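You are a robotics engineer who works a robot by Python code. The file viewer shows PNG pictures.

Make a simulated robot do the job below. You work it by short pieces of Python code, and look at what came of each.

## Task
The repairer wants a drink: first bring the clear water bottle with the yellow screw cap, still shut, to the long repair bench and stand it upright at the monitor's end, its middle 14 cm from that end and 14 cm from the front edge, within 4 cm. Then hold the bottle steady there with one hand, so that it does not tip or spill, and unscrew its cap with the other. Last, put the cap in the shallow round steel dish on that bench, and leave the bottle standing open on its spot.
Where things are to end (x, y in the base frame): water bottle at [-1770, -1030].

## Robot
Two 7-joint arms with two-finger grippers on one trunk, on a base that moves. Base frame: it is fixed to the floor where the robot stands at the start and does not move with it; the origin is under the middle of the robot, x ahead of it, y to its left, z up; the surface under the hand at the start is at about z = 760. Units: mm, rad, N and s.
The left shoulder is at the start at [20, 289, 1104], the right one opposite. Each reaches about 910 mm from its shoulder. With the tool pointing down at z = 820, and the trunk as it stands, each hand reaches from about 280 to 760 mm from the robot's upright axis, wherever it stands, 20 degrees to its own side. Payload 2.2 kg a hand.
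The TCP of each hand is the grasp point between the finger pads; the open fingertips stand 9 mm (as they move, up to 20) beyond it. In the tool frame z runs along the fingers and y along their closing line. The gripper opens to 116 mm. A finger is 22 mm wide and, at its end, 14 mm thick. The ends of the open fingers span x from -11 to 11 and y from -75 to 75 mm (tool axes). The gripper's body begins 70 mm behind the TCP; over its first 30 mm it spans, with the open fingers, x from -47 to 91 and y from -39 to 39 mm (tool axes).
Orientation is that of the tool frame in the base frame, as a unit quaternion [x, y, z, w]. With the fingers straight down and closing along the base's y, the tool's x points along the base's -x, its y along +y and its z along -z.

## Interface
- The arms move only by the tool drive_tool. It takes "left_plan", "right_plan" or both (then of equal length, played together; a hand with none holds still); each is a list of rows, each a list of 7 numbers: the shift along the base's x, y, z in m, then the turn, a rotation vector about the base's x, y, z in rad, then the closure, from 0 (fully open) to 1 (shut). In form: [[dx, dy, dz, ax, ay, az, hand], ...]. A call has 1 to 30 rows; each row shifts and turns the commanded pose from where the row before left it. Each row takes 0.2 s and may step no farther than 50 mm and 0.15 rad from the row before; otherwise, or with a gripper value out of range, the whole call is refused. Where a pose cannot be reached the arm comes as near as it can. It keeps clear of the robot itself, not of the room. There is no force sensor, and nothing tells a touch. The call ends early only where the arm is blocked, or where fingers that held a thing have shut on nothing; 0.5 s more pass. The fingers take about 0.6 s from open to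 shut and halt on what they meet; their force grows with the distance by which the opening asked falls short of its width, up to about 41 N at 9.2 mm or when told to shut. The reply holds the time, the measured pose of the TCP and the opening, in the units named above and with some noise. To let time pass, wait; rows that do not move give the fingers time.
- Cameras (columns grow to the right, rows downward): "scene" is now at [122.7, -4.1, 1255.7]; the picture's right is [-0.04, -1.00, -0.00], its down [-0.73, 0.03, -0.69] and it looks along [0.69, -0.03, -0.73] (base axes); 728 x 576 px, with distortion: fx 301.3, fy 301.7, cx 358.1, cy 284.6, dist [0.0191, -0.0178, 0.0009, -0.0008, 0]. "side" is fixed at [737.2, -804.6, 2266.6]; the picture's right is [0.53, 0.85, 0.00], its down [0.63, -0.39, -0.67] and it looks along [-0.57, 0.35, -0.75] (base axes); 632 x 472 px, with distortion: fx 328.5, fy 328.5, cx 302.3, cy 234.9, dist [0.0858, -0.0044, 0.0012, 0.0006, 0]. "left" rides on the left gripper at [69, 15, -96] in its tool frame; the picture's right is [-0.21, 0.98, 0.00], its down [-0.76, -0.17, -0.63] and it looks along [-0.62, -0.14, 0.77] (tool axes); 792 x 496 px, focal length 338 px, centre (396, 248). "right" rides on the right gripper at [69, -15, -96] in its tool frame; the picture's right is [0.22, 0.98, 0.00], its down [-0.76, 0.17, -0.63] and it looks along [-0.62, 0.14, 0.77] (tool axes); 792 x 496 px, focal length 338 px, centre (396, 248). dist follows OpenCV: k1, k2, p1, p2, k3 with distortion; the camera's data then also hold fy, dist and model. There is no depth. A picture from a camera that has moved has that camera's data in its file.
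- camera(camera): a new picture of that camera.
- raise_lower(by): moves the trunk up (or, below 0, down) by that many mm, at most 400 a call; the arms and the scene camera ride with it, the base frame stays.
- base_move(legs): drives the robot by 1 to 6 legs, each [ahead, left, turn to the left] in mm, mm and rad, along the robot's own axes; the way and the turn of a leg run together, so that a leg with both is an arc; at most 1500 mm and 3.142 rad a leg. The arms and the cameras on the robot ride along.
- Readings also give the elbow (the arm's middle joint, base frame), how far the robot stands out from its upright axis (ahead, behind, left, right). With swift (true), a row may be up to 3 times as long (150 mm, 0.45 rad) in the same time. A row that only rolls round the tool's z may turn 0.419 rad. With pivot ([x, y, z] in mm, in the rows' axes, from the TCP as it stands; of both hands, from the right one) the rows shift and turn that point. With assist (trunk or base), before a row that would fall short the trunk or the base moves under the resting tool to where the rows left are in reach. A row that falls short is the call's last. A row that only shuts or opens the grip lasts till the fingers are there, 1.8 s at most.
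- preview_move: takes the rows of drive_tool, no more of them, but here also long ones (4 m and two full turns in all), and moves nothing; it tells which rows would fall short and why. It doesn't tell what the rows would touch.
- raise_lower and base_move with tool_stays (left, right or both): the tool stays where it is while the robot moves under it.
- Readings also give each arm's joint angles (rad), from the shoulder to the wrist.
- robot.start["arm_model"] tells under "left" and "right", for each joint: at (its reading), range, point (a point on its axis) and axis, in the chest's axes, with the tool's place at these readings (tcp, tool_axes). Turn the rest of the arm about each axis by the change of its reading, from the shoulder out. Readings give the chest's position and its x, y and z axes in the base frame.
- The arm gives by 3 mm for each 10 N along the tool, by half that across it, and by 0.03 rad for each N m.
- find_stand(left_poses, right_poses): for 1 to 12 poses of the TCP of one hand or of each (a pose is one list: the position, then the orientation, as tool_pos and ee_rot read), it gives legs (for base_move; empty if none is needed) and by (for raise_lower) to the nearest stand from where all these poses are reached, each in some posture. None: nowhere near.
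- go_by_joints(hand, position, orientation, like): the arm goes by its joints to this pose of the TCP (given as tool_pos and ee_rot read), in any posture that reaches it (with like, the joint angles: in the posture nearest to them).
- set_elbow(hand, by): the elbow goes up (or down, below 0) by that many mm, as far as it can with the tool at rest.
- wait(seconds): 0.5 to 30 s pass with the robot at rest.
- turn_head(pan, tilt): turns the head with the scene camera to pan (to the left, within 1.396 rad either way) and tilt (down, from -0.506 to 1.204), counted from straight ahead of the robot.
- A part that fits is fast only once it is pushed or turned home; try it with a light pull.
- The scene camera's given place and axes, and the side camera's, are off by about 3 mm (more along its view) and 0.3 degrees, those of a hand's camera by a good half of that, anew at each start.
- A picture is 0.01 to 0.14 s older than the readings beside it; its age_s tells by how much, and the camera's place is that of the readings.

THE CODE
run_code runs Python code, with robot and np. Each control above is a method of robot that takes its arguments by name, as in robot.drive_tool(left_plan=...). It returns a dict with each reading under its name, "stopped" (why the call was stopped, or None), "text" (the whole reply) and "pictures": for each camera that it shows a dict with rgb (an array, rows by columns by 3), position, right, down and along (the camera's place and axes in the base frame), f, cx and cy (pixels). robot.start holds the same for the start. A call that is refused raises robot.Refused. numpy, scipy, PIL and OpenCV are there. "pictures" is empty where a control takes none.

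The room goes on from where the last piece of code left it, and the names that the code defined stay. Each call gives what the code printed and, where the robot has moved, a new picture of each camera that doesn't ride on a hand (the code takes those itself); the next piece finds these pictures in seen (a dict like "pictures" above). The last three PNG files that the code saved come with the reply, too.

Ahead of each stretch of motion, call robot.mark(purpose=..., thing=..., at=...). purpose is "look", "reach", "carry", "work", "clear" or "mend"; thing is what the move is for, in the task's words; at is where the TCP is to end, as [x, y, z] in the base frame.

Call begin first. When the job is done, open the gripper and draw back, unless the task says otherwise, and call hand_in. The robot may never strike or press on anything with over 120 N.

Request:
begin()

```text
The code runs in /workdir/runs/start0.
time: 0.0
left_tool_pos: [565.6, 155.3, 1201.4]
left_ee_rot: [0.0, 1.0, 0.0, -0.001]
left_width: 114.5
left_joint angles: [2.592, -0.106, 0.241, 1.063, -0.038, -1.52, 0.262]
left_elbow: [233.6, 240.4, 1393.5]
right_tool_pos: [365.5, -165.0, 1129.9]
right_ee_rot: [0.0, 1.0, 0.0, -0.001]
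right_width: 114.3
right_joint angles: [2.969, 0.239, 0.571, 1.997, -0.325, -1.143, 0.684]
right_elbow: [108.9, -357.5, 1451.2]
trunk travel left (down, up): [-247.0, 243.0]
robot x, y, heading: [1.2, 0.2, 0.005]
stands out: [613.0, 274.0, 351.0, 431.0]
chest position: [3.2, -0.5, 1103.0]
chest axes: [[1.0, 0.0, -0.0035], [0.0, 1.0, 0.0006], [0.0035, -0.0006, 1.0]]
head pan, tilt: [-0.044, 0.812]
at 0 s; pictures: scene, side
```

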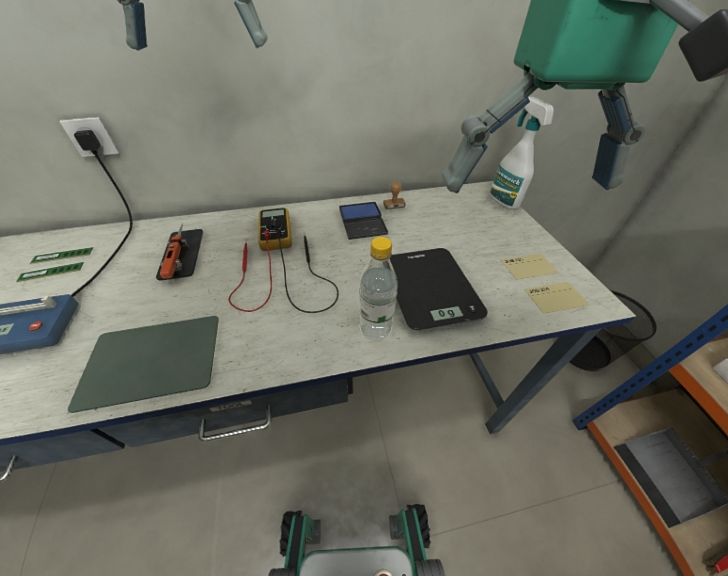

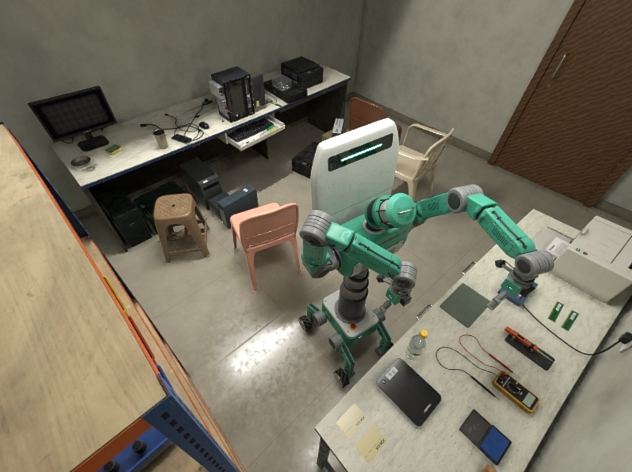

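```python
import numpy as np, cv2, json
from PIL import Image
S=robot.start
print(S.keys())
for k,v in S.items():
    if k not in ('pictures','text'): print(k, v)
for k,p in S['pictures'].items():
    print(k,{a:b for a,b in p.items() if a!='rgb'})
def crop(p,box,s,name):
    im=Image.fromarray(p['rgb'] if isinstance(p,dict) else p).crop(box)
    im=im.resize((int(im.width*s),int(im.height*s)),Image.LANCZOS); im.save(name)
crop(S['pictures']['side'],(0,0,632,472),2.5,'side.png')
crop(S['pictures']['side'],(10,70,250,290),6,'side_b.png')
crop(S['pictures']['scene'],(320,210,460,360),8,'scene_b.png')
print([m for m in dir(robot) if not m.startswith('_')])
```

```text
dict_keys(['stopped', 'text', 'time', 'left_tool_pos', 'left_ee_rot', 'left_width', 'left_joint angles', 'left_elbow', 'right_tool_pos', 'right_ee_rot', 'right_width', 'right_joint angles', 'right_elbow', 'trunk travel left (down, up)', 'robot x, y, heading', 'stands out', 'chest position', 'chest axes', 'head pan, tilt', 'pictures', 'arm_model'])
stopped None
time 0.0
left_tool_pos [565.6, 155.3, 1201.4]
left_ee_rot [0.0, 1.0, 0.0, -0.001]
left_width 114.5
left_joint angles [2.592, -0.106, 0.241, 1.063, -0.038, -1.52, 0.262]
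left_elbow [233.6, 240.4, 1393.5]
right_tool_pos [365.5, -165.0, 1129.9]
right_ee_rot [0.0, 1.0, 0.0, -0.001]
right_width 114.3
right_joint angles [2.969, 0.239, 0.571, 1.997, -0.325, -1.143, 0.684]
right_elbow [108.9, -357.5, 1451.2]
trunk travel left (down, up) [-247.0, 243.0]
robot x, y, heading [1.2, 0.2, 0.005]
stands out [613.0, 274.0, 351.0, 431.0]
chest position [3.2, -0.5, 1103.0]
chest axes [[1.0, 0.0, -0.0035], [0.0, 1.0, 0.0006], [0.0035, -0.0006, 1.0]]
head pan, tilt [-0.044, 0.812]
arm_model {'left': {'at': [2.59251, -0.10559, 0.24051, 1.06203, -0.0377, -1.52018, 0.26145], 'range': [[-1.15192, 2.96706], [-0.40143, 2.56563], [-2.56563, 2.56563], [0.03491, 2.51327], [-2.86234, 2.86234], [-2.00713, 2.00713], [-3.00197, 3.00197]], 'point': [[16.1, 216.2, 1.0], [16.1, 289.2, 0.9], [72.5, 277.7, 93.8], [229.5, 243.6, 294.0], [334.9, 216.6, 320.4], [555.4, 157.6, 310.1], [555.8, 157.6, 255.1]], 'axis': [[0.0, -1.0, 0.0006], [-0.8548, 0.0003, 0.5189], [-0.516, 0.1049, -0.8501], [0.2567, 0.9658, -0.0366], [-0.9651, 0.2582, 0.0447], [-0.2585, -0.966, -0.0011], [-0.006, 0.0005, 1.0]], 'slides': [False, False, False, False, False, False, False], 'tcp': [556.7, 157.5, 102.5], 'tool_axes': [[-1.0, 0.0, -0.006], [0.0, 1.0, -0.0005], [0.006, -0.0005, -1.0]]}, 'right': {'at': [2.96811, 0.23911, 0.57002, 1.99631, -0.32498, -1.14337, 0.68365], 'range': [[-1.15192, 2.96706], [-0.40143, 2.56563], [-2.56563, 2.56563], [0.03491, 2.51327], [-2.86234, 2.86234], [-2.00713, 2.00713], [-3.00197, 3.00197]], 'point': [[16.1, -215.0, 1.2], [16.1, -288.0, 1.3], [34.1, -313.8, 105.8], [102.6, -357.6, 349.3], [194.3, -295.7, 332.2], [356.0, -164.3, 238.4], [356.3, -164.3, 183.4]], 'axis': [[0.0, -1.0, 0.0006], [0.9856, -0.0001, -0.1692], [0.1644, -0.2362, 0.9577], [-0.4982, 0.8181, 0.2873],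 [0.7076, 0.5751, -0.4106], [0.6322, -0.7748, 0.0041], [0.0059, -0.0005, -1.0]], 'slides': [False, False, False, False, False, False, False], 'tcp': [357.2, -164.4, 30.8], 'tool_axes': [[-1.0, -0.0007, -0.0059], [-0.0007, 1.0, -0.0005], [0.0059, -0.0005, -1.0]]}}
scene {'position': array([ 122.7,   -4.1, 1255.7]), 'right': array([-4.290e-02, -9.991e-01, -4.000e-04]), 'down': array([-0.7271,  0.0315, -0.6858]), 'along': array([ 0.6852, -0.0291, -0.7278]), 'f': 301.3, 'cx': 358.1, 'cy': 284.6, 'fy': 301.7, 'dist': array([ 0.0191, -0.0178,  0.0009, -0.0008,  0.    ]), 'model': 'radial', 'age_s': 0.024}
right {'position': array([ 297. , -181.7, 1225.2]), 'right': array([-0.2137,  0.9769,  0.001 ]), 'down': array([0.7563, 0.1649, 0.6331]), 'along': array([ 0.6183,  0.136 , -0.774 ]), 'f': 337.5, 'cx': 396.0, 'cy': 248.0, 'age_s': 0.044}
left {'position': array([ 495.5,  170.1, 1296.2]), 'right': array([0.2146, 0.9767, 0.0013]), 'down': array([ 0.7578, -0.1673,  0.6305]), 'along': array([ 0.6161, -0.1343, -0.7762]), 'f': 337.5, 'cx': 396.0, 'cy': 248.0, 'age_s': 0.018}
side {'position': array([ 737.2, -804.6, 2266.6]), 'right': array([0.5271, 0.8498, 0.    ]), 'down': array([ 0.6333, -0.3928, -0.6668]), 'along': array([-0.5666,  0.3515, -0.7452]), 'f': 328.5, 'cx': 302.3, 'cy': 234.9, 'fy': 328.5, 'dist': array([ 0.0858, -0.0044,  0.0012,  0.0006,  0.    ]), 'model': 'radial', 'age_s': 0.046}
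['Refused', 'start']
at 0 s; pictures: side.png, side_b.png, scene_b.png
```

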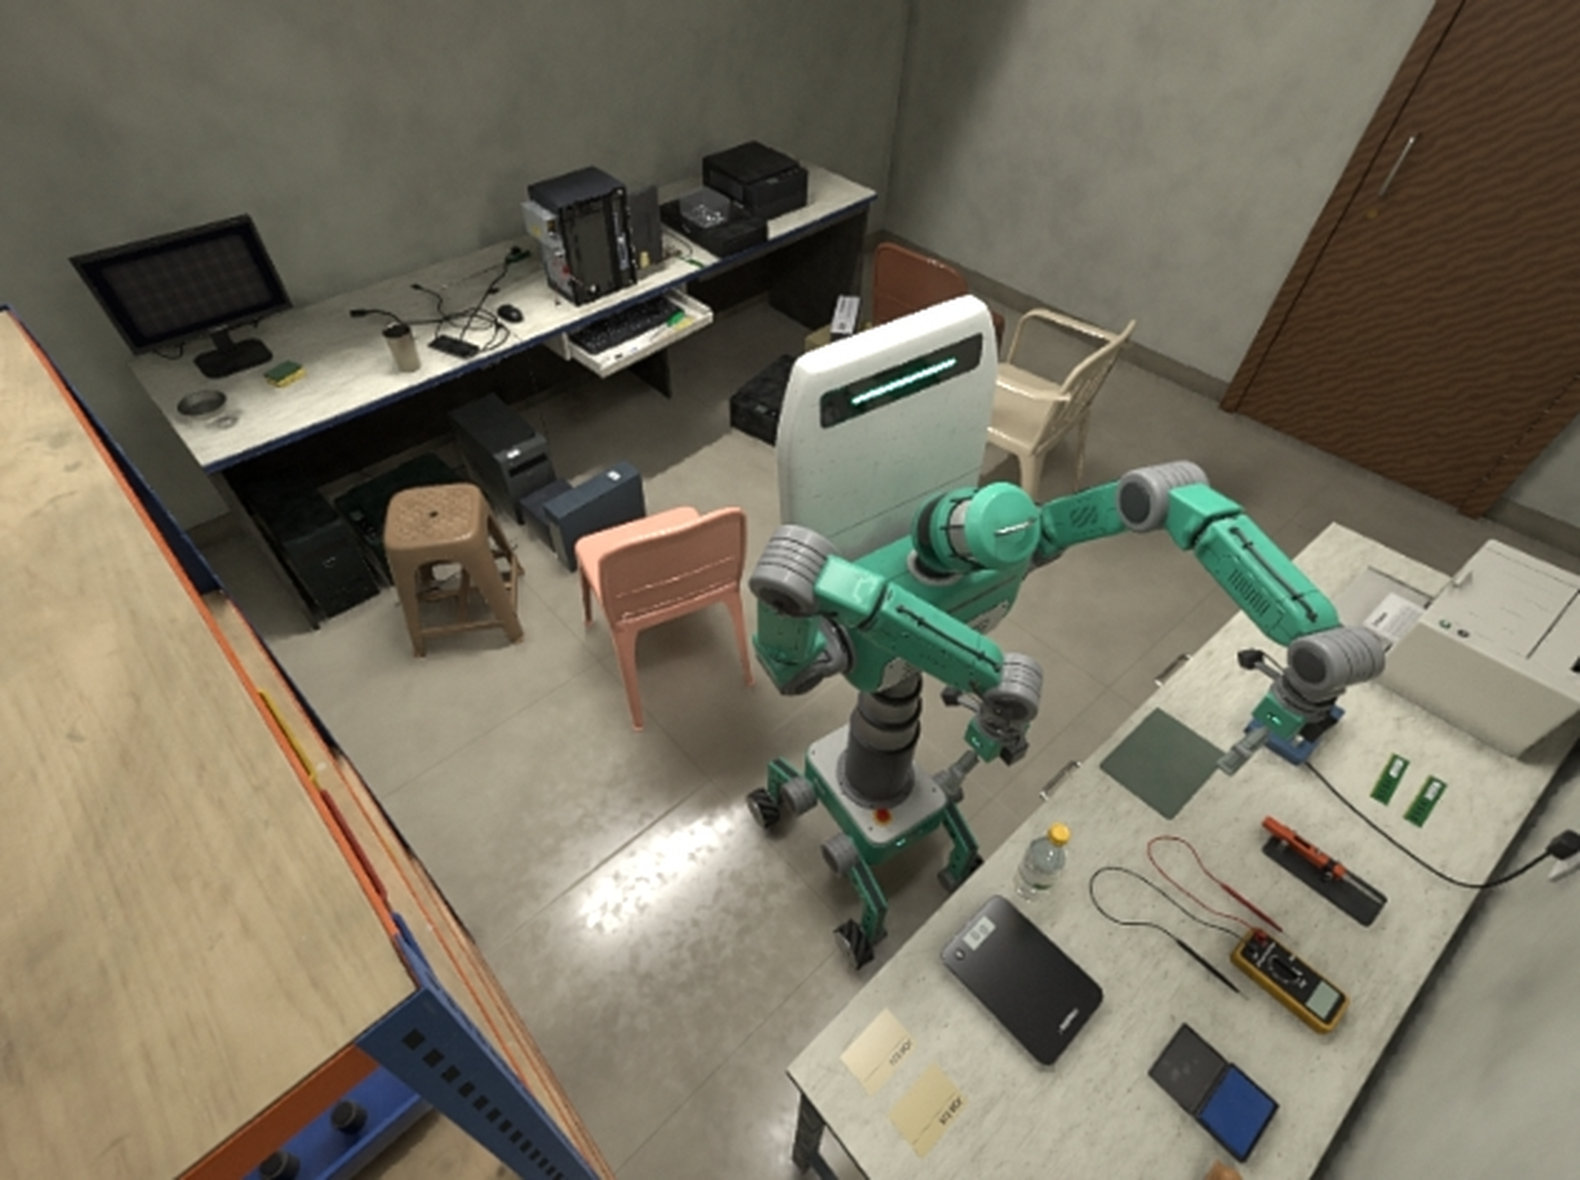

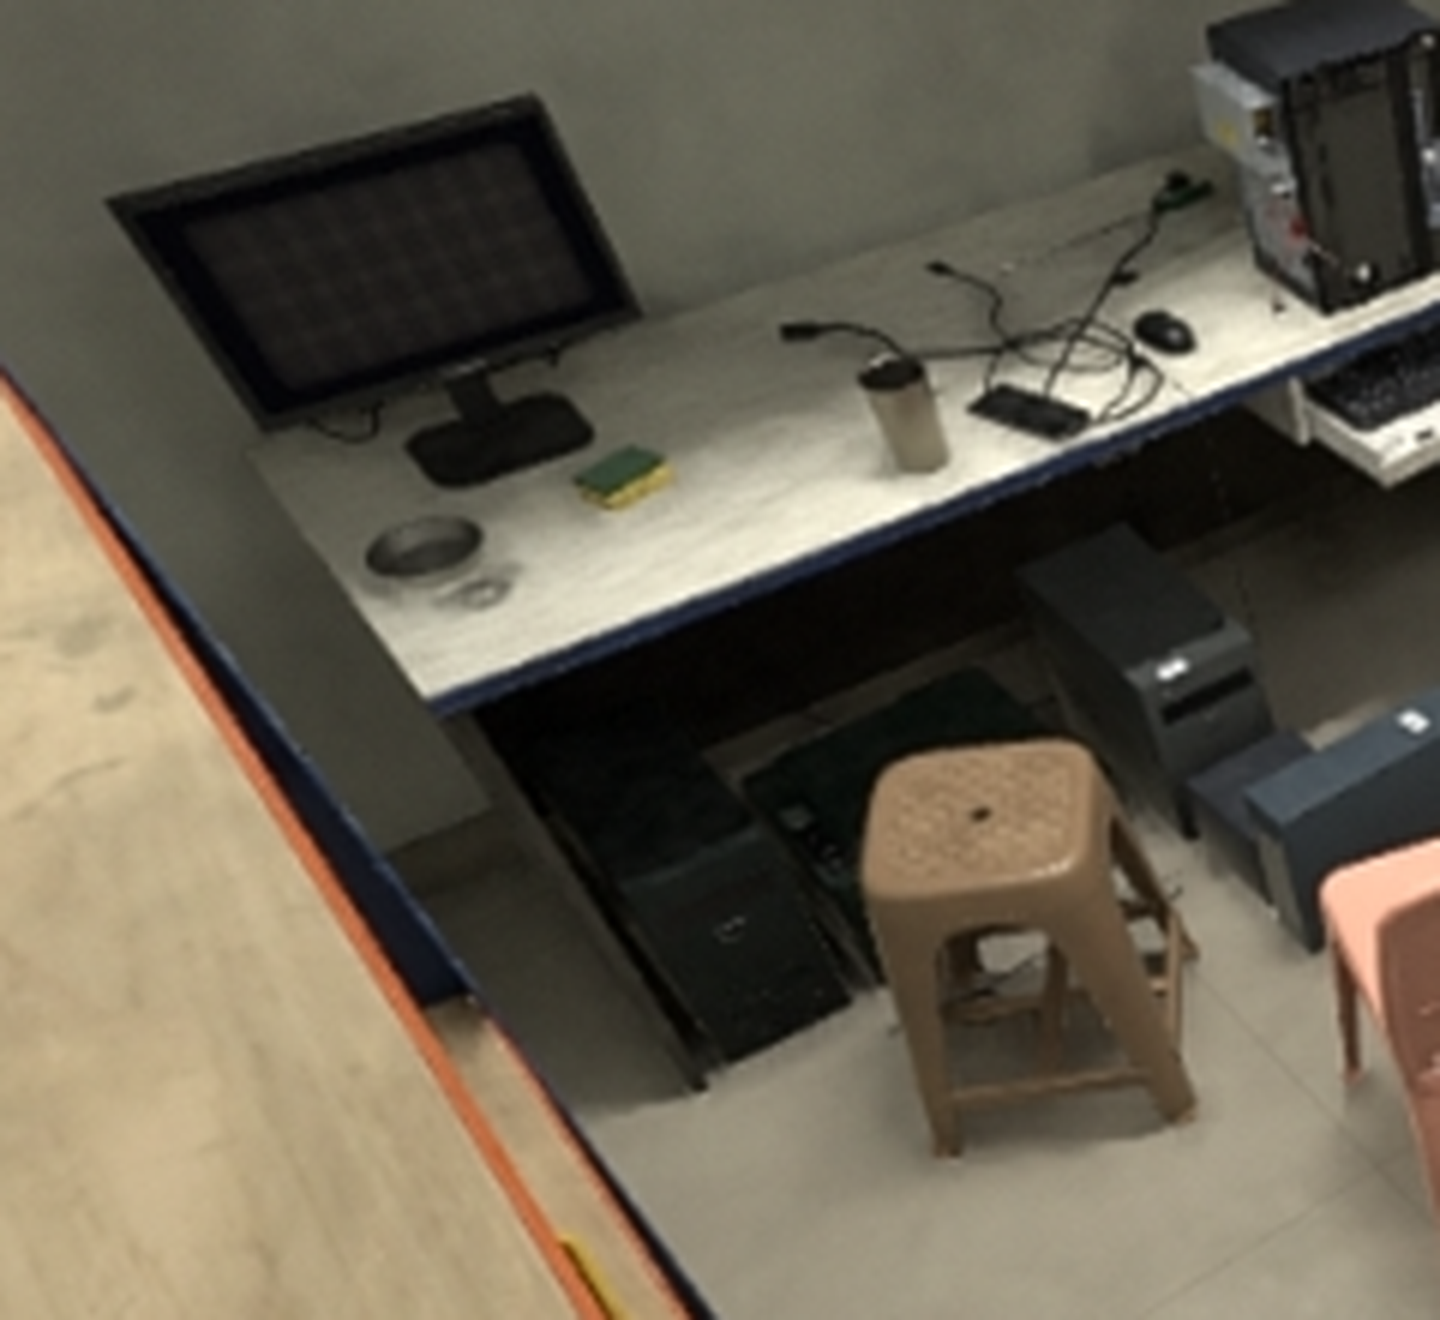

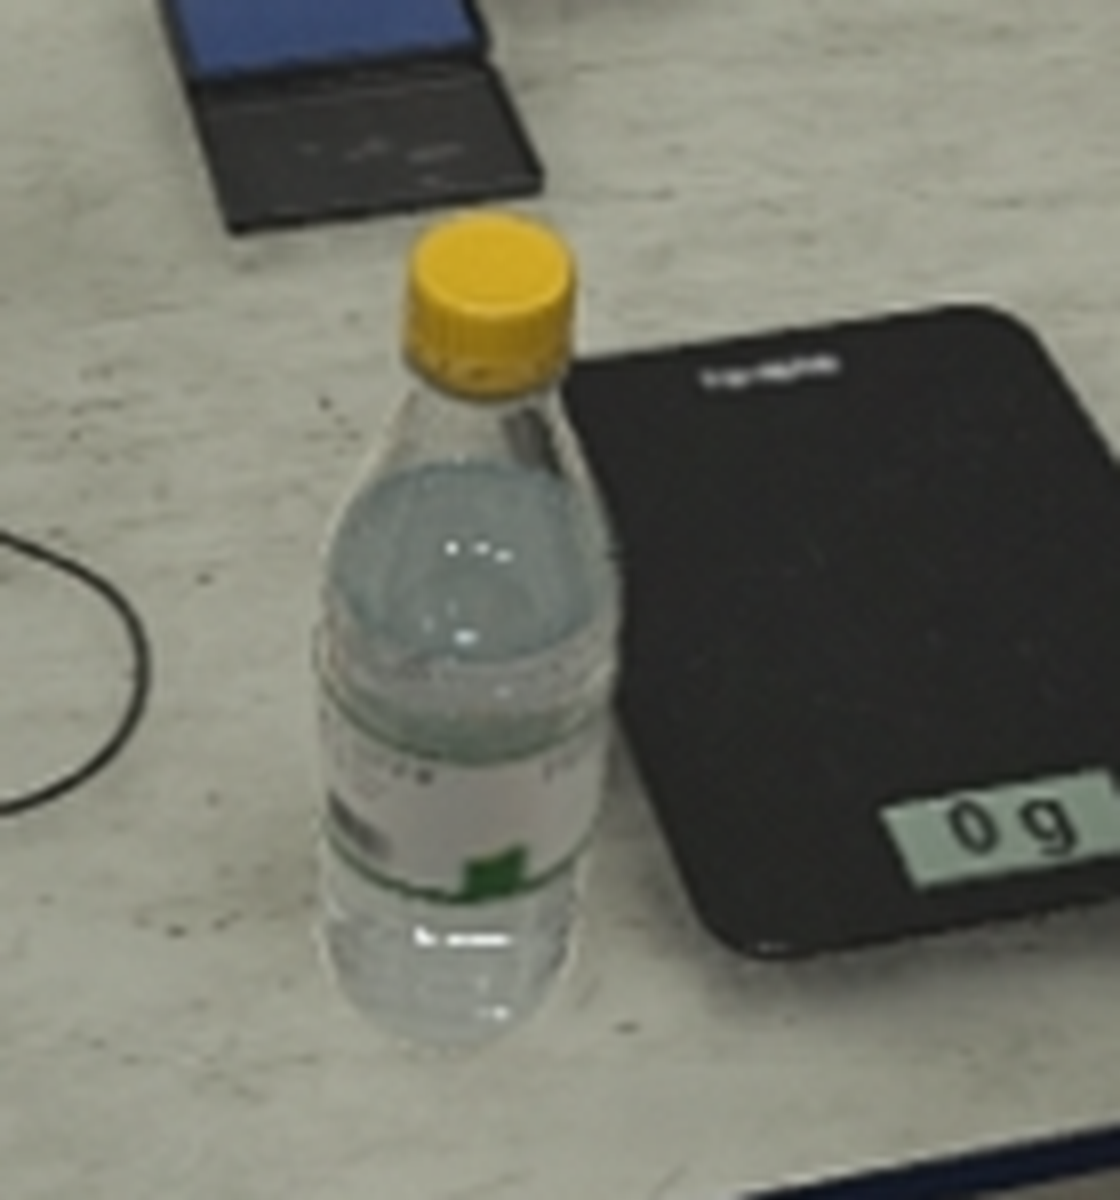

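```python
from scipy.spatial.transform import Rotation as Rot
np.set_printoptions(precision=3,suppress=True,linewidth=160)
def Kof(p):
    return np.array([[p['f'],0,p['cx']],[0,p.get('fy',p['f']),p['cy']],[0,0,1.]]), np.array(p.get('dist',np.zeros(5)),float)
def Rof(p): return np.array([p['right'],p['down'],p['along']],float).T
def ray(p,u,v):
    K,d=Kof(p)
    n=cv2.undistortPoints(np.array([[[u,v]]],float),K,d)[0,0]
    r=Rof(p)@np.array([n[0],n[1],1]); return np.array(p['position'],float),r/np.linalg.norm(r)
def onz(p,u,v,z):
    o,r=ray(p,u,v); return o+r*(z-o[2])/r[2]
def proj(p,P):
    K,d=Kof(p); P=np.atleast_2d(np.array(P,float))
    c=(P-p['position'])@Rof(p)
    return cv2.projectPoints(c,np.zeros(3),np.zeros(3),K,d)[0].reshape(-1,2)
def tri(*obs):
    A=np.zeros((3,3));b=np.zeros(3);rs=[]
    for p,u,v in obs:
        o,r=ray(p,u,v);M=np.eye(3)-np.outer(r,r);A+=M;b+=M@o;rs.append((o,M))
    X=np.linalg.solve(A,b); return X,[round(float(np.linalg.norm(M@(X-o))),1) for o,M in rs]
def ortho(p,z,xr,yr,res,name,grid=200):
    xs=np.arange(xr[1],xr[0],-res); ys=np.arange(yr[1],yr[0],-res)
    X,Y=np.meshgrid(xs,ys,indexing='ij')
    P=np.stack([X,Y,np.full_like(X,z,dtype=float)],-1).reshape(-1,3).astype(float)
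    c=(P-p['position'])@Rof(p)
    K,d=Kof(p)
    x=c[:,0]/c[:,2];y=c[:,1]/c[:,2];r2=x*x+y*y
    k=1+d[0]*r2+d[1]*r2*r2
    u=K[0,0]*(x*k+2*d[2]*x*y+d[3]*(r2+2*x*x))+K[0,2]; v=K[1,1]*(y*k+d[2]*(r2+2*y*y)+2*d[3]*x*y)+K[1,2]
    bad=(c[:,2]<=0)|(r2>3); u[bad]=-10
    im=cv2.remap(p['rgb'],u.reshape(X.shape).astype('f4'),v.reshape(X.shape).astype('f4'),cv2.INTER_CUBIC)
    for gx in range(int(np.ceil(xr[0]/grid))*grid,xr[1]+1,grid):
        r=int((xr[1]-gx)/res); cv2.line(im,(0,r),(im.shape[1],r),(255,255,0),1); cv2.putText(im,f'x{gx}',(2,r-2),0,0.45,(0,255,255),1)
    for gy in range(int(np.ceil(yr[0]/grid))*grid,yr[1]+1,grid):
        q=int((yr[1]-gy)/res); cv2.line(im,(q,0),(q,im.shape[0]),(255,255,0),1); cv2.putText(im,f'y{gy}',(q+2,12),0,0.45,(0,255,255),1)
    Image.fromarray(im).save(name); return im
sc=S['pictures']['scene']; sd=S['pictures']['side']
print('cap top',tri((sc,320+493/8-.5,210+263/8-.5),(sd,1059/2.5-.5,831/2.5-.5)))
print('bottom front',onz(sc,320+450/8-.5,210+1048/8-.5,760))
print('table corner',tri((sc,636,317),(sd,788/2.5-.5,1072/2.5-.5)))
ortho(sd,0,(-2400,800),(-1600,1000),2.5,'floor.png')
ortho(sd,760,(-2400,-1200),(-1500,0),1.3,'bench.png',100)
Image.fromarray(np.vstack([S['pictures']['left']['rgb'],S['pictures']['right']['rgb']])).save('hands.png')
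```

```text
cap top (array([471.332, -53.762, 973.967]), [0.9, 0.9])
bottom front [440.574 -51.523 760.   ]
table corner (array([ 483.747, -595.116,  752.518]), [5.2, 5.2])
at 0 s; pictures: floor.png, bench.png, hands.png
```

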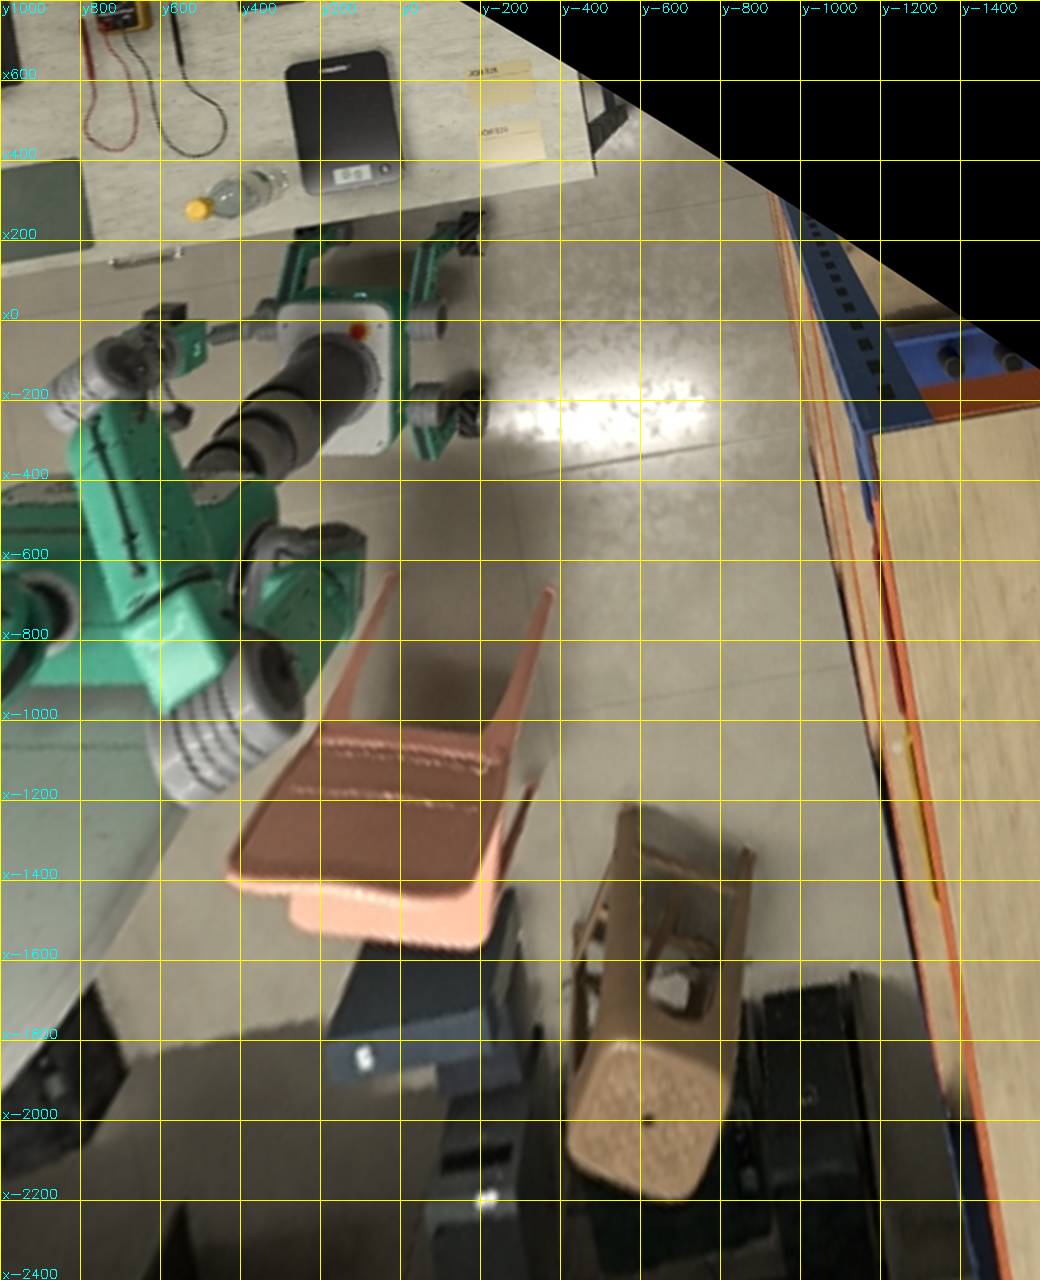

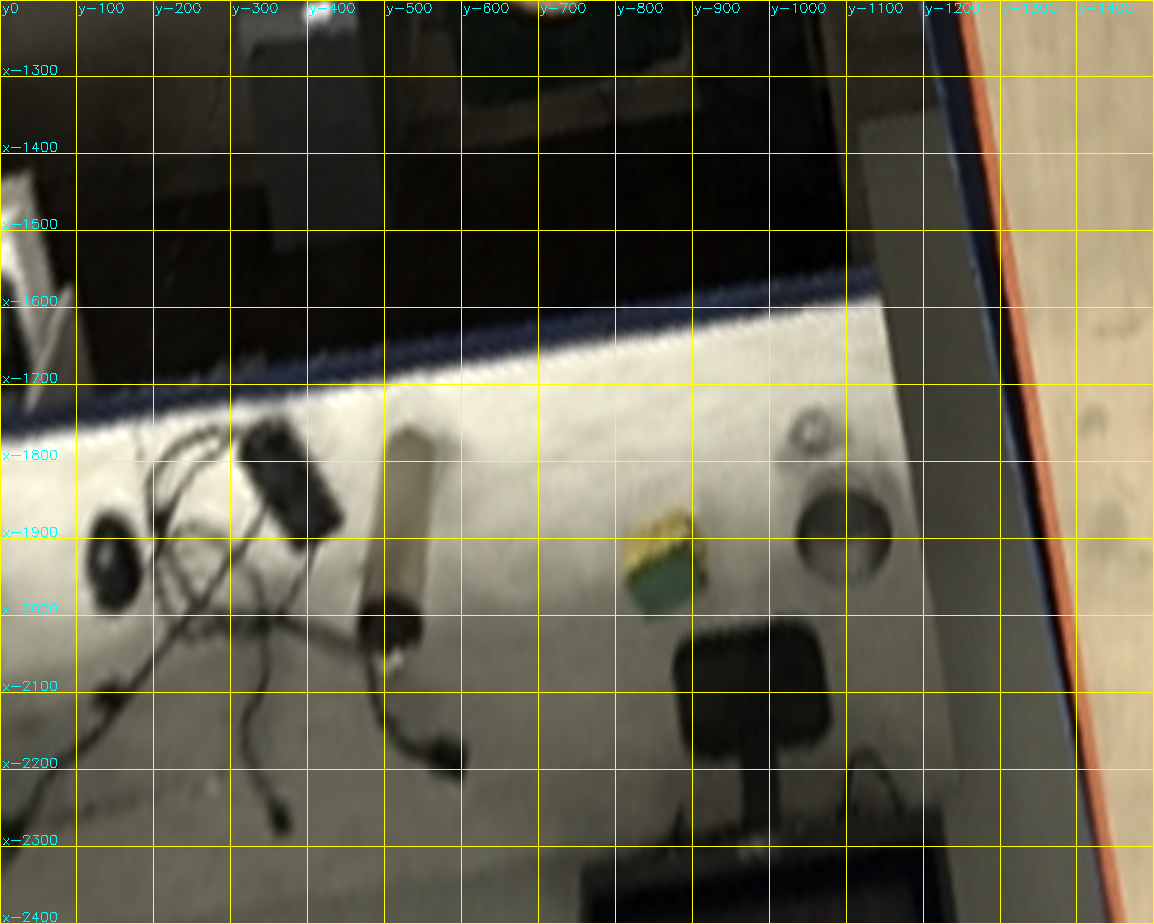

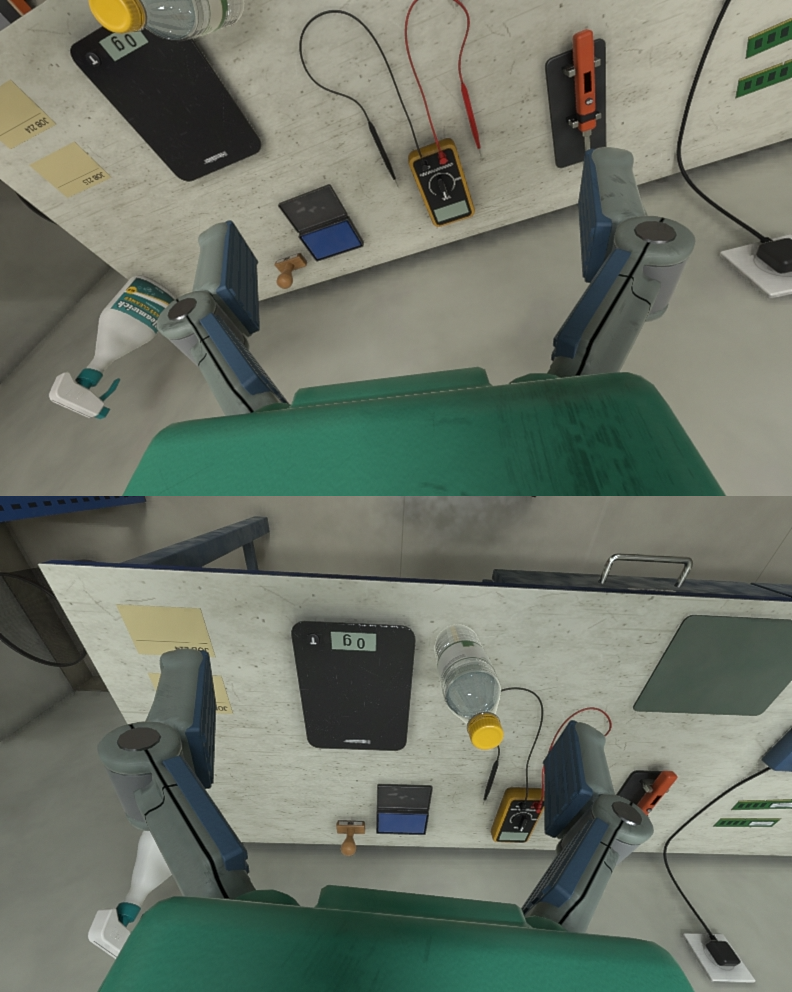

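```python
L0=S['pictures']['left'];R0=S['pictures']['right']
crop(sc,(540,280,728,576),5,'a.png')
crop(sd,(0,100,260,472),4,'b.png')
crop(R0,(410,110,530,270),8,'c.png')
print(onz(sc,580,427,0), onz(sc,690,570,0),onz(sc,690,570,60))
```

```text
[ 496.218 -898.424    0.   ] [   42.663 -1037.854     0.   ] [  46.487 -988.459   60.   ]
at 0 s; pictures: a.png, b.png, c.png
```

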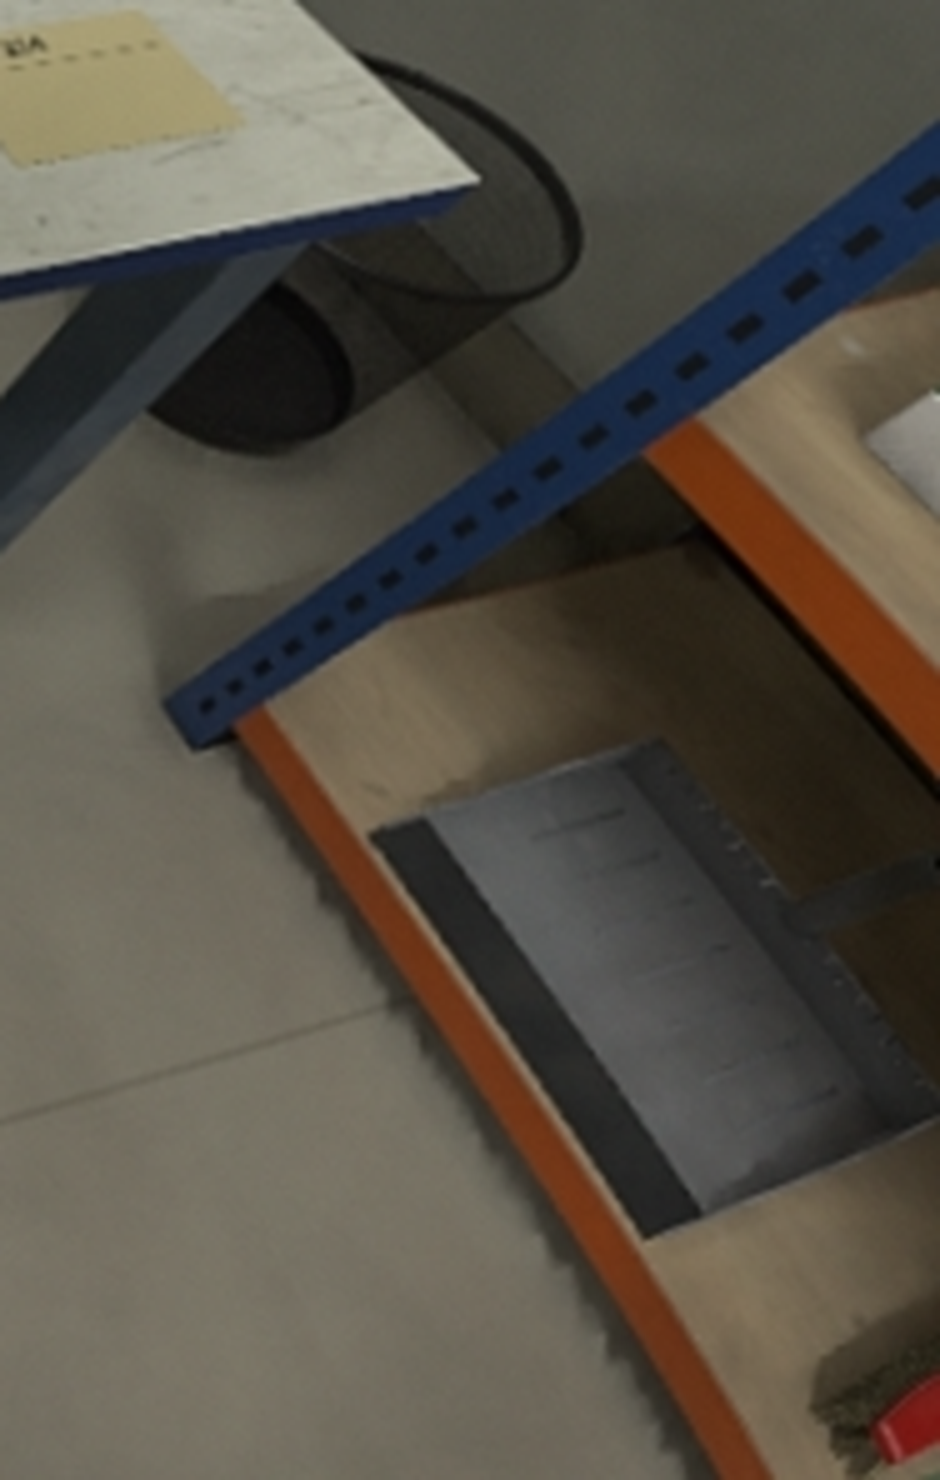

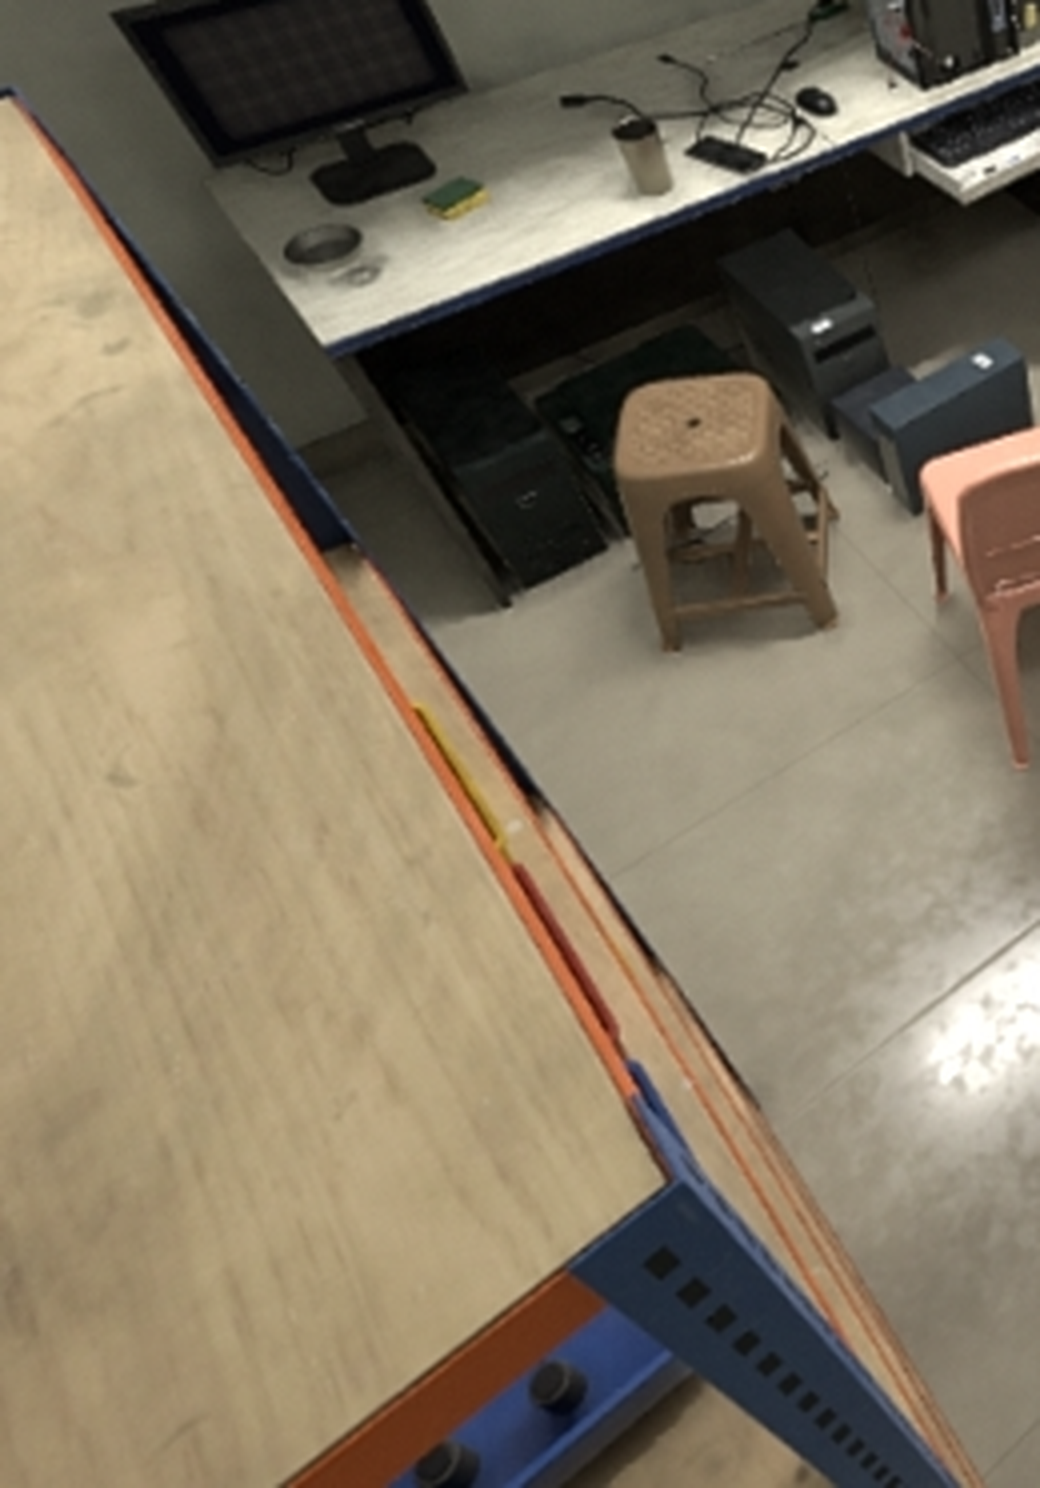

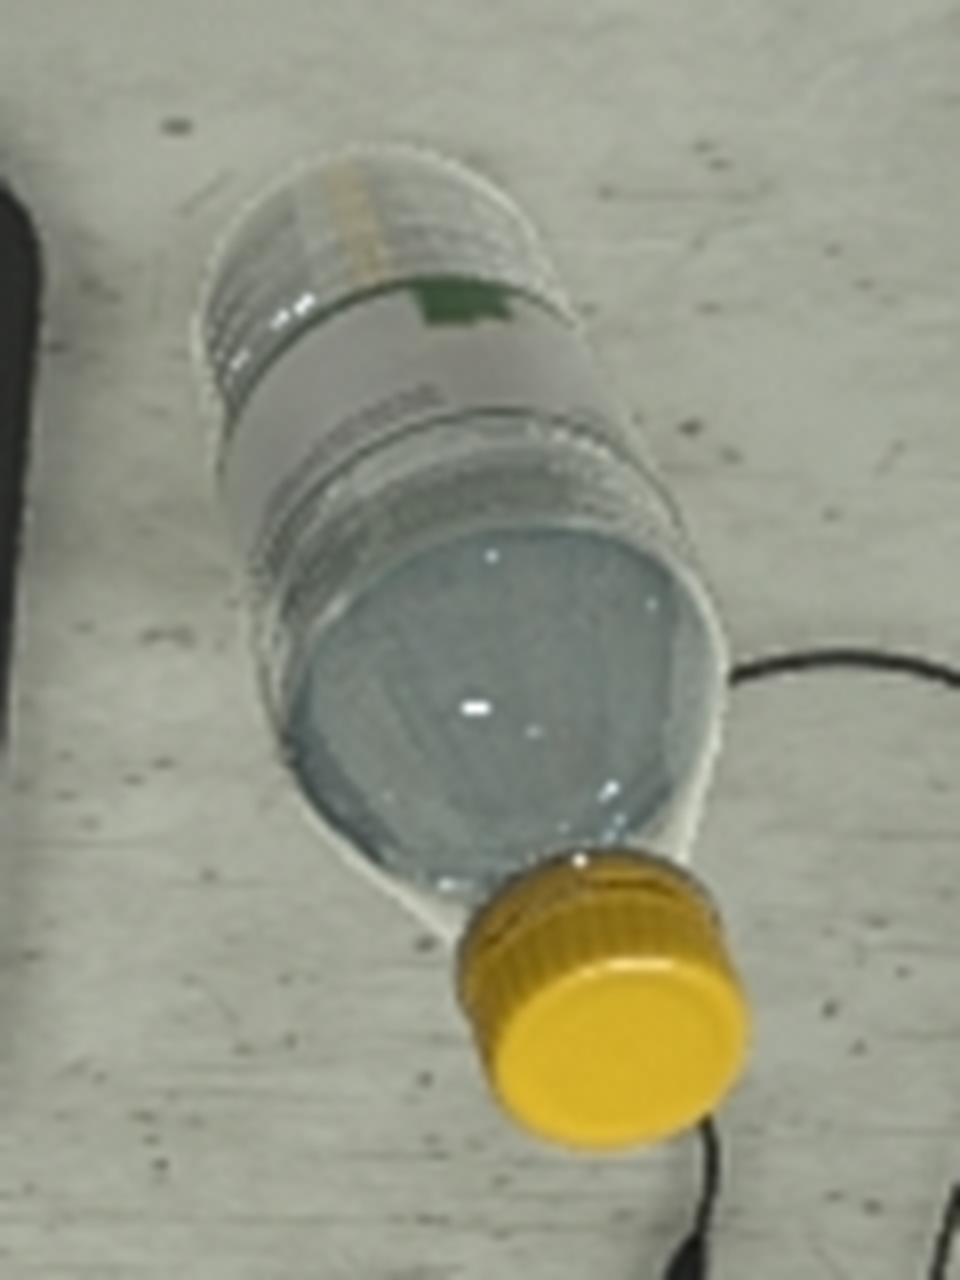

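```python
def cp(x0,y0,s,u,v): return (x0+u/s-.5,y0+v/s-.5)
capT=tri((sc,*cp(320,210,8,493,263)),(sd,1059/2.5-.5,831/2.5-.5),(R0,*cp(410,110,8,620,1053)))
print(capT)
print('corner',tri((sc,*cp(540,280,5,480,181)),(sd,788/2.5-.5,1072/2.5-.5),(R0,39,564-496)))
leg=onz(sc,*cp(540,280,5,163,705),0); print('leg',leg,onz(sc,*cp(540,280,5,193,750),0))
for z in (1750,1800,1830,1900,2000):
    print(z,onz(sd,*cp(0,100,4,680,1185),z),onz(sd,*cp(0,100,4,14,88),z))
print('stool',[onz(sd,*cp(10,70,6,u,v),0) for u,v in [(945,1155),(1180,1118),(1195,960),(1050,1065)]])
print('chair',[onz(sd,*cp(0,0,2.5,u,v),0) for u,v in [(638,730),(750,685),(588,625)]])
for z in (750,800,850): print('chair back',z,[onz(sd,*cp(0,0,2.5,u,v),z) for u,v in [(603,550),(742,508)]])
for z in (450,): print('stool top',z,[onz(sd,*cp(10,70,6,u,v),z) for u,v in [(980,812),(865,890),(1090,870),(1085,742),(885,760)]])
def circ(c,r,n=72):
    a=np.linspace(0,2*np.pi,n); return np.array(c)+np.stack([r*np.cos(a),r*np.sin(a),0*a],1)
def over(p,box,s,curves,name=None):
    im=Image.fromarray(p['rgb']).crop(box); im=np.array(im.resize((int(im.width*s),int(im.height*s)),Image.LANCZOS))
    for C in curves:
        q=(proj(p,C)+.5-np.array(box[:2]))*s
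        if len(q)==1: cv2.drawMarker(im,tuple(int(a) for a in q[0]),(255,0,0),0,12,1)
        else: cv2.polylines(im,[q.astype(np.int32)],False,(255,0,0),1,cv2.LINE_AA)
    if name: Image.fromarray(im).save(name)
    return im
bx,by,bz=capT[0]
cs=[circ([bx,by,bz],15.5),circ([bx,by,bz-20],15.5),circ([bx,by,765],32),circ([bx,by,825],32),circ([bx,by,865],32),circ([bx,by,900],32)]
over(sc,(340,225,420,350),9,cs,'a.png');over(R0,(410,110,530,270),8,cs,'b.png');
```

```text
(array([471.501, -54.153, 973.687]), [1.3, 0.6, 0.8])
corner (array([ 484.256, -595.512,  755.325]), [3.2, 5.2, 2.2])
leg [ 521.98  -879.996    0.   ] [ 487.417 -885.834    0.   ]
1750 [ 506.909 -886.164 1750.   ] [ -457.119 -1046.091  1750.   ]
1800 [ 529.198 -878.269 1800.   ] [ -341.525 -1022.718  1800.   ]
1830 [ 542.572 -873.533 1830.   ] [ -272.168 -1008.694  1830.   ]
1900 [ 573.776 -862.481 1900.   ] [-110.337 -975.971 1900.   ]
2000 [ 618.355 -846.692 2000.   ] [ 120.852 -929.225 2000.   ]
stool [array([-1330.937,  -876.995,     0.   ]), array([-1219.767,  -574.932,     0.   ]), array([-1504.872,  -442.636,     0.   ]), array([-1415.387,  -699.698,     0.   ])]
chair [array([-671.135, -378.605,    0.   ]), array([-630.298,   16.179,    0.   ]), array([-1154.855,  -336.879,     0.   ])]
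chair back 750 [array([-738.63 , -356.504,  750.   ]), array([-686.607,   30.731,  750.   ])]
chair back 800 [array([-689.974, -371.277,  800.   ]), array([-639.666,    3.192,  800.   ])]
chair back 850 [array([-641.318, -386.05 ,  850.   ]), array([-592.725,  -24.348,  850.   ])]
stool top 450 [array([-1462.089,  -655.161,   450.   ]), array([-1393.347,  -821.785,   450.   ]), array([-1281.348,  -570.234,   450.   ]), array([-1527.015,  -490.855,   450.   ]), array([-1628.891,  -730.44 ,   450.   ])]
at 0 s; pictures: a.png, b.png
```

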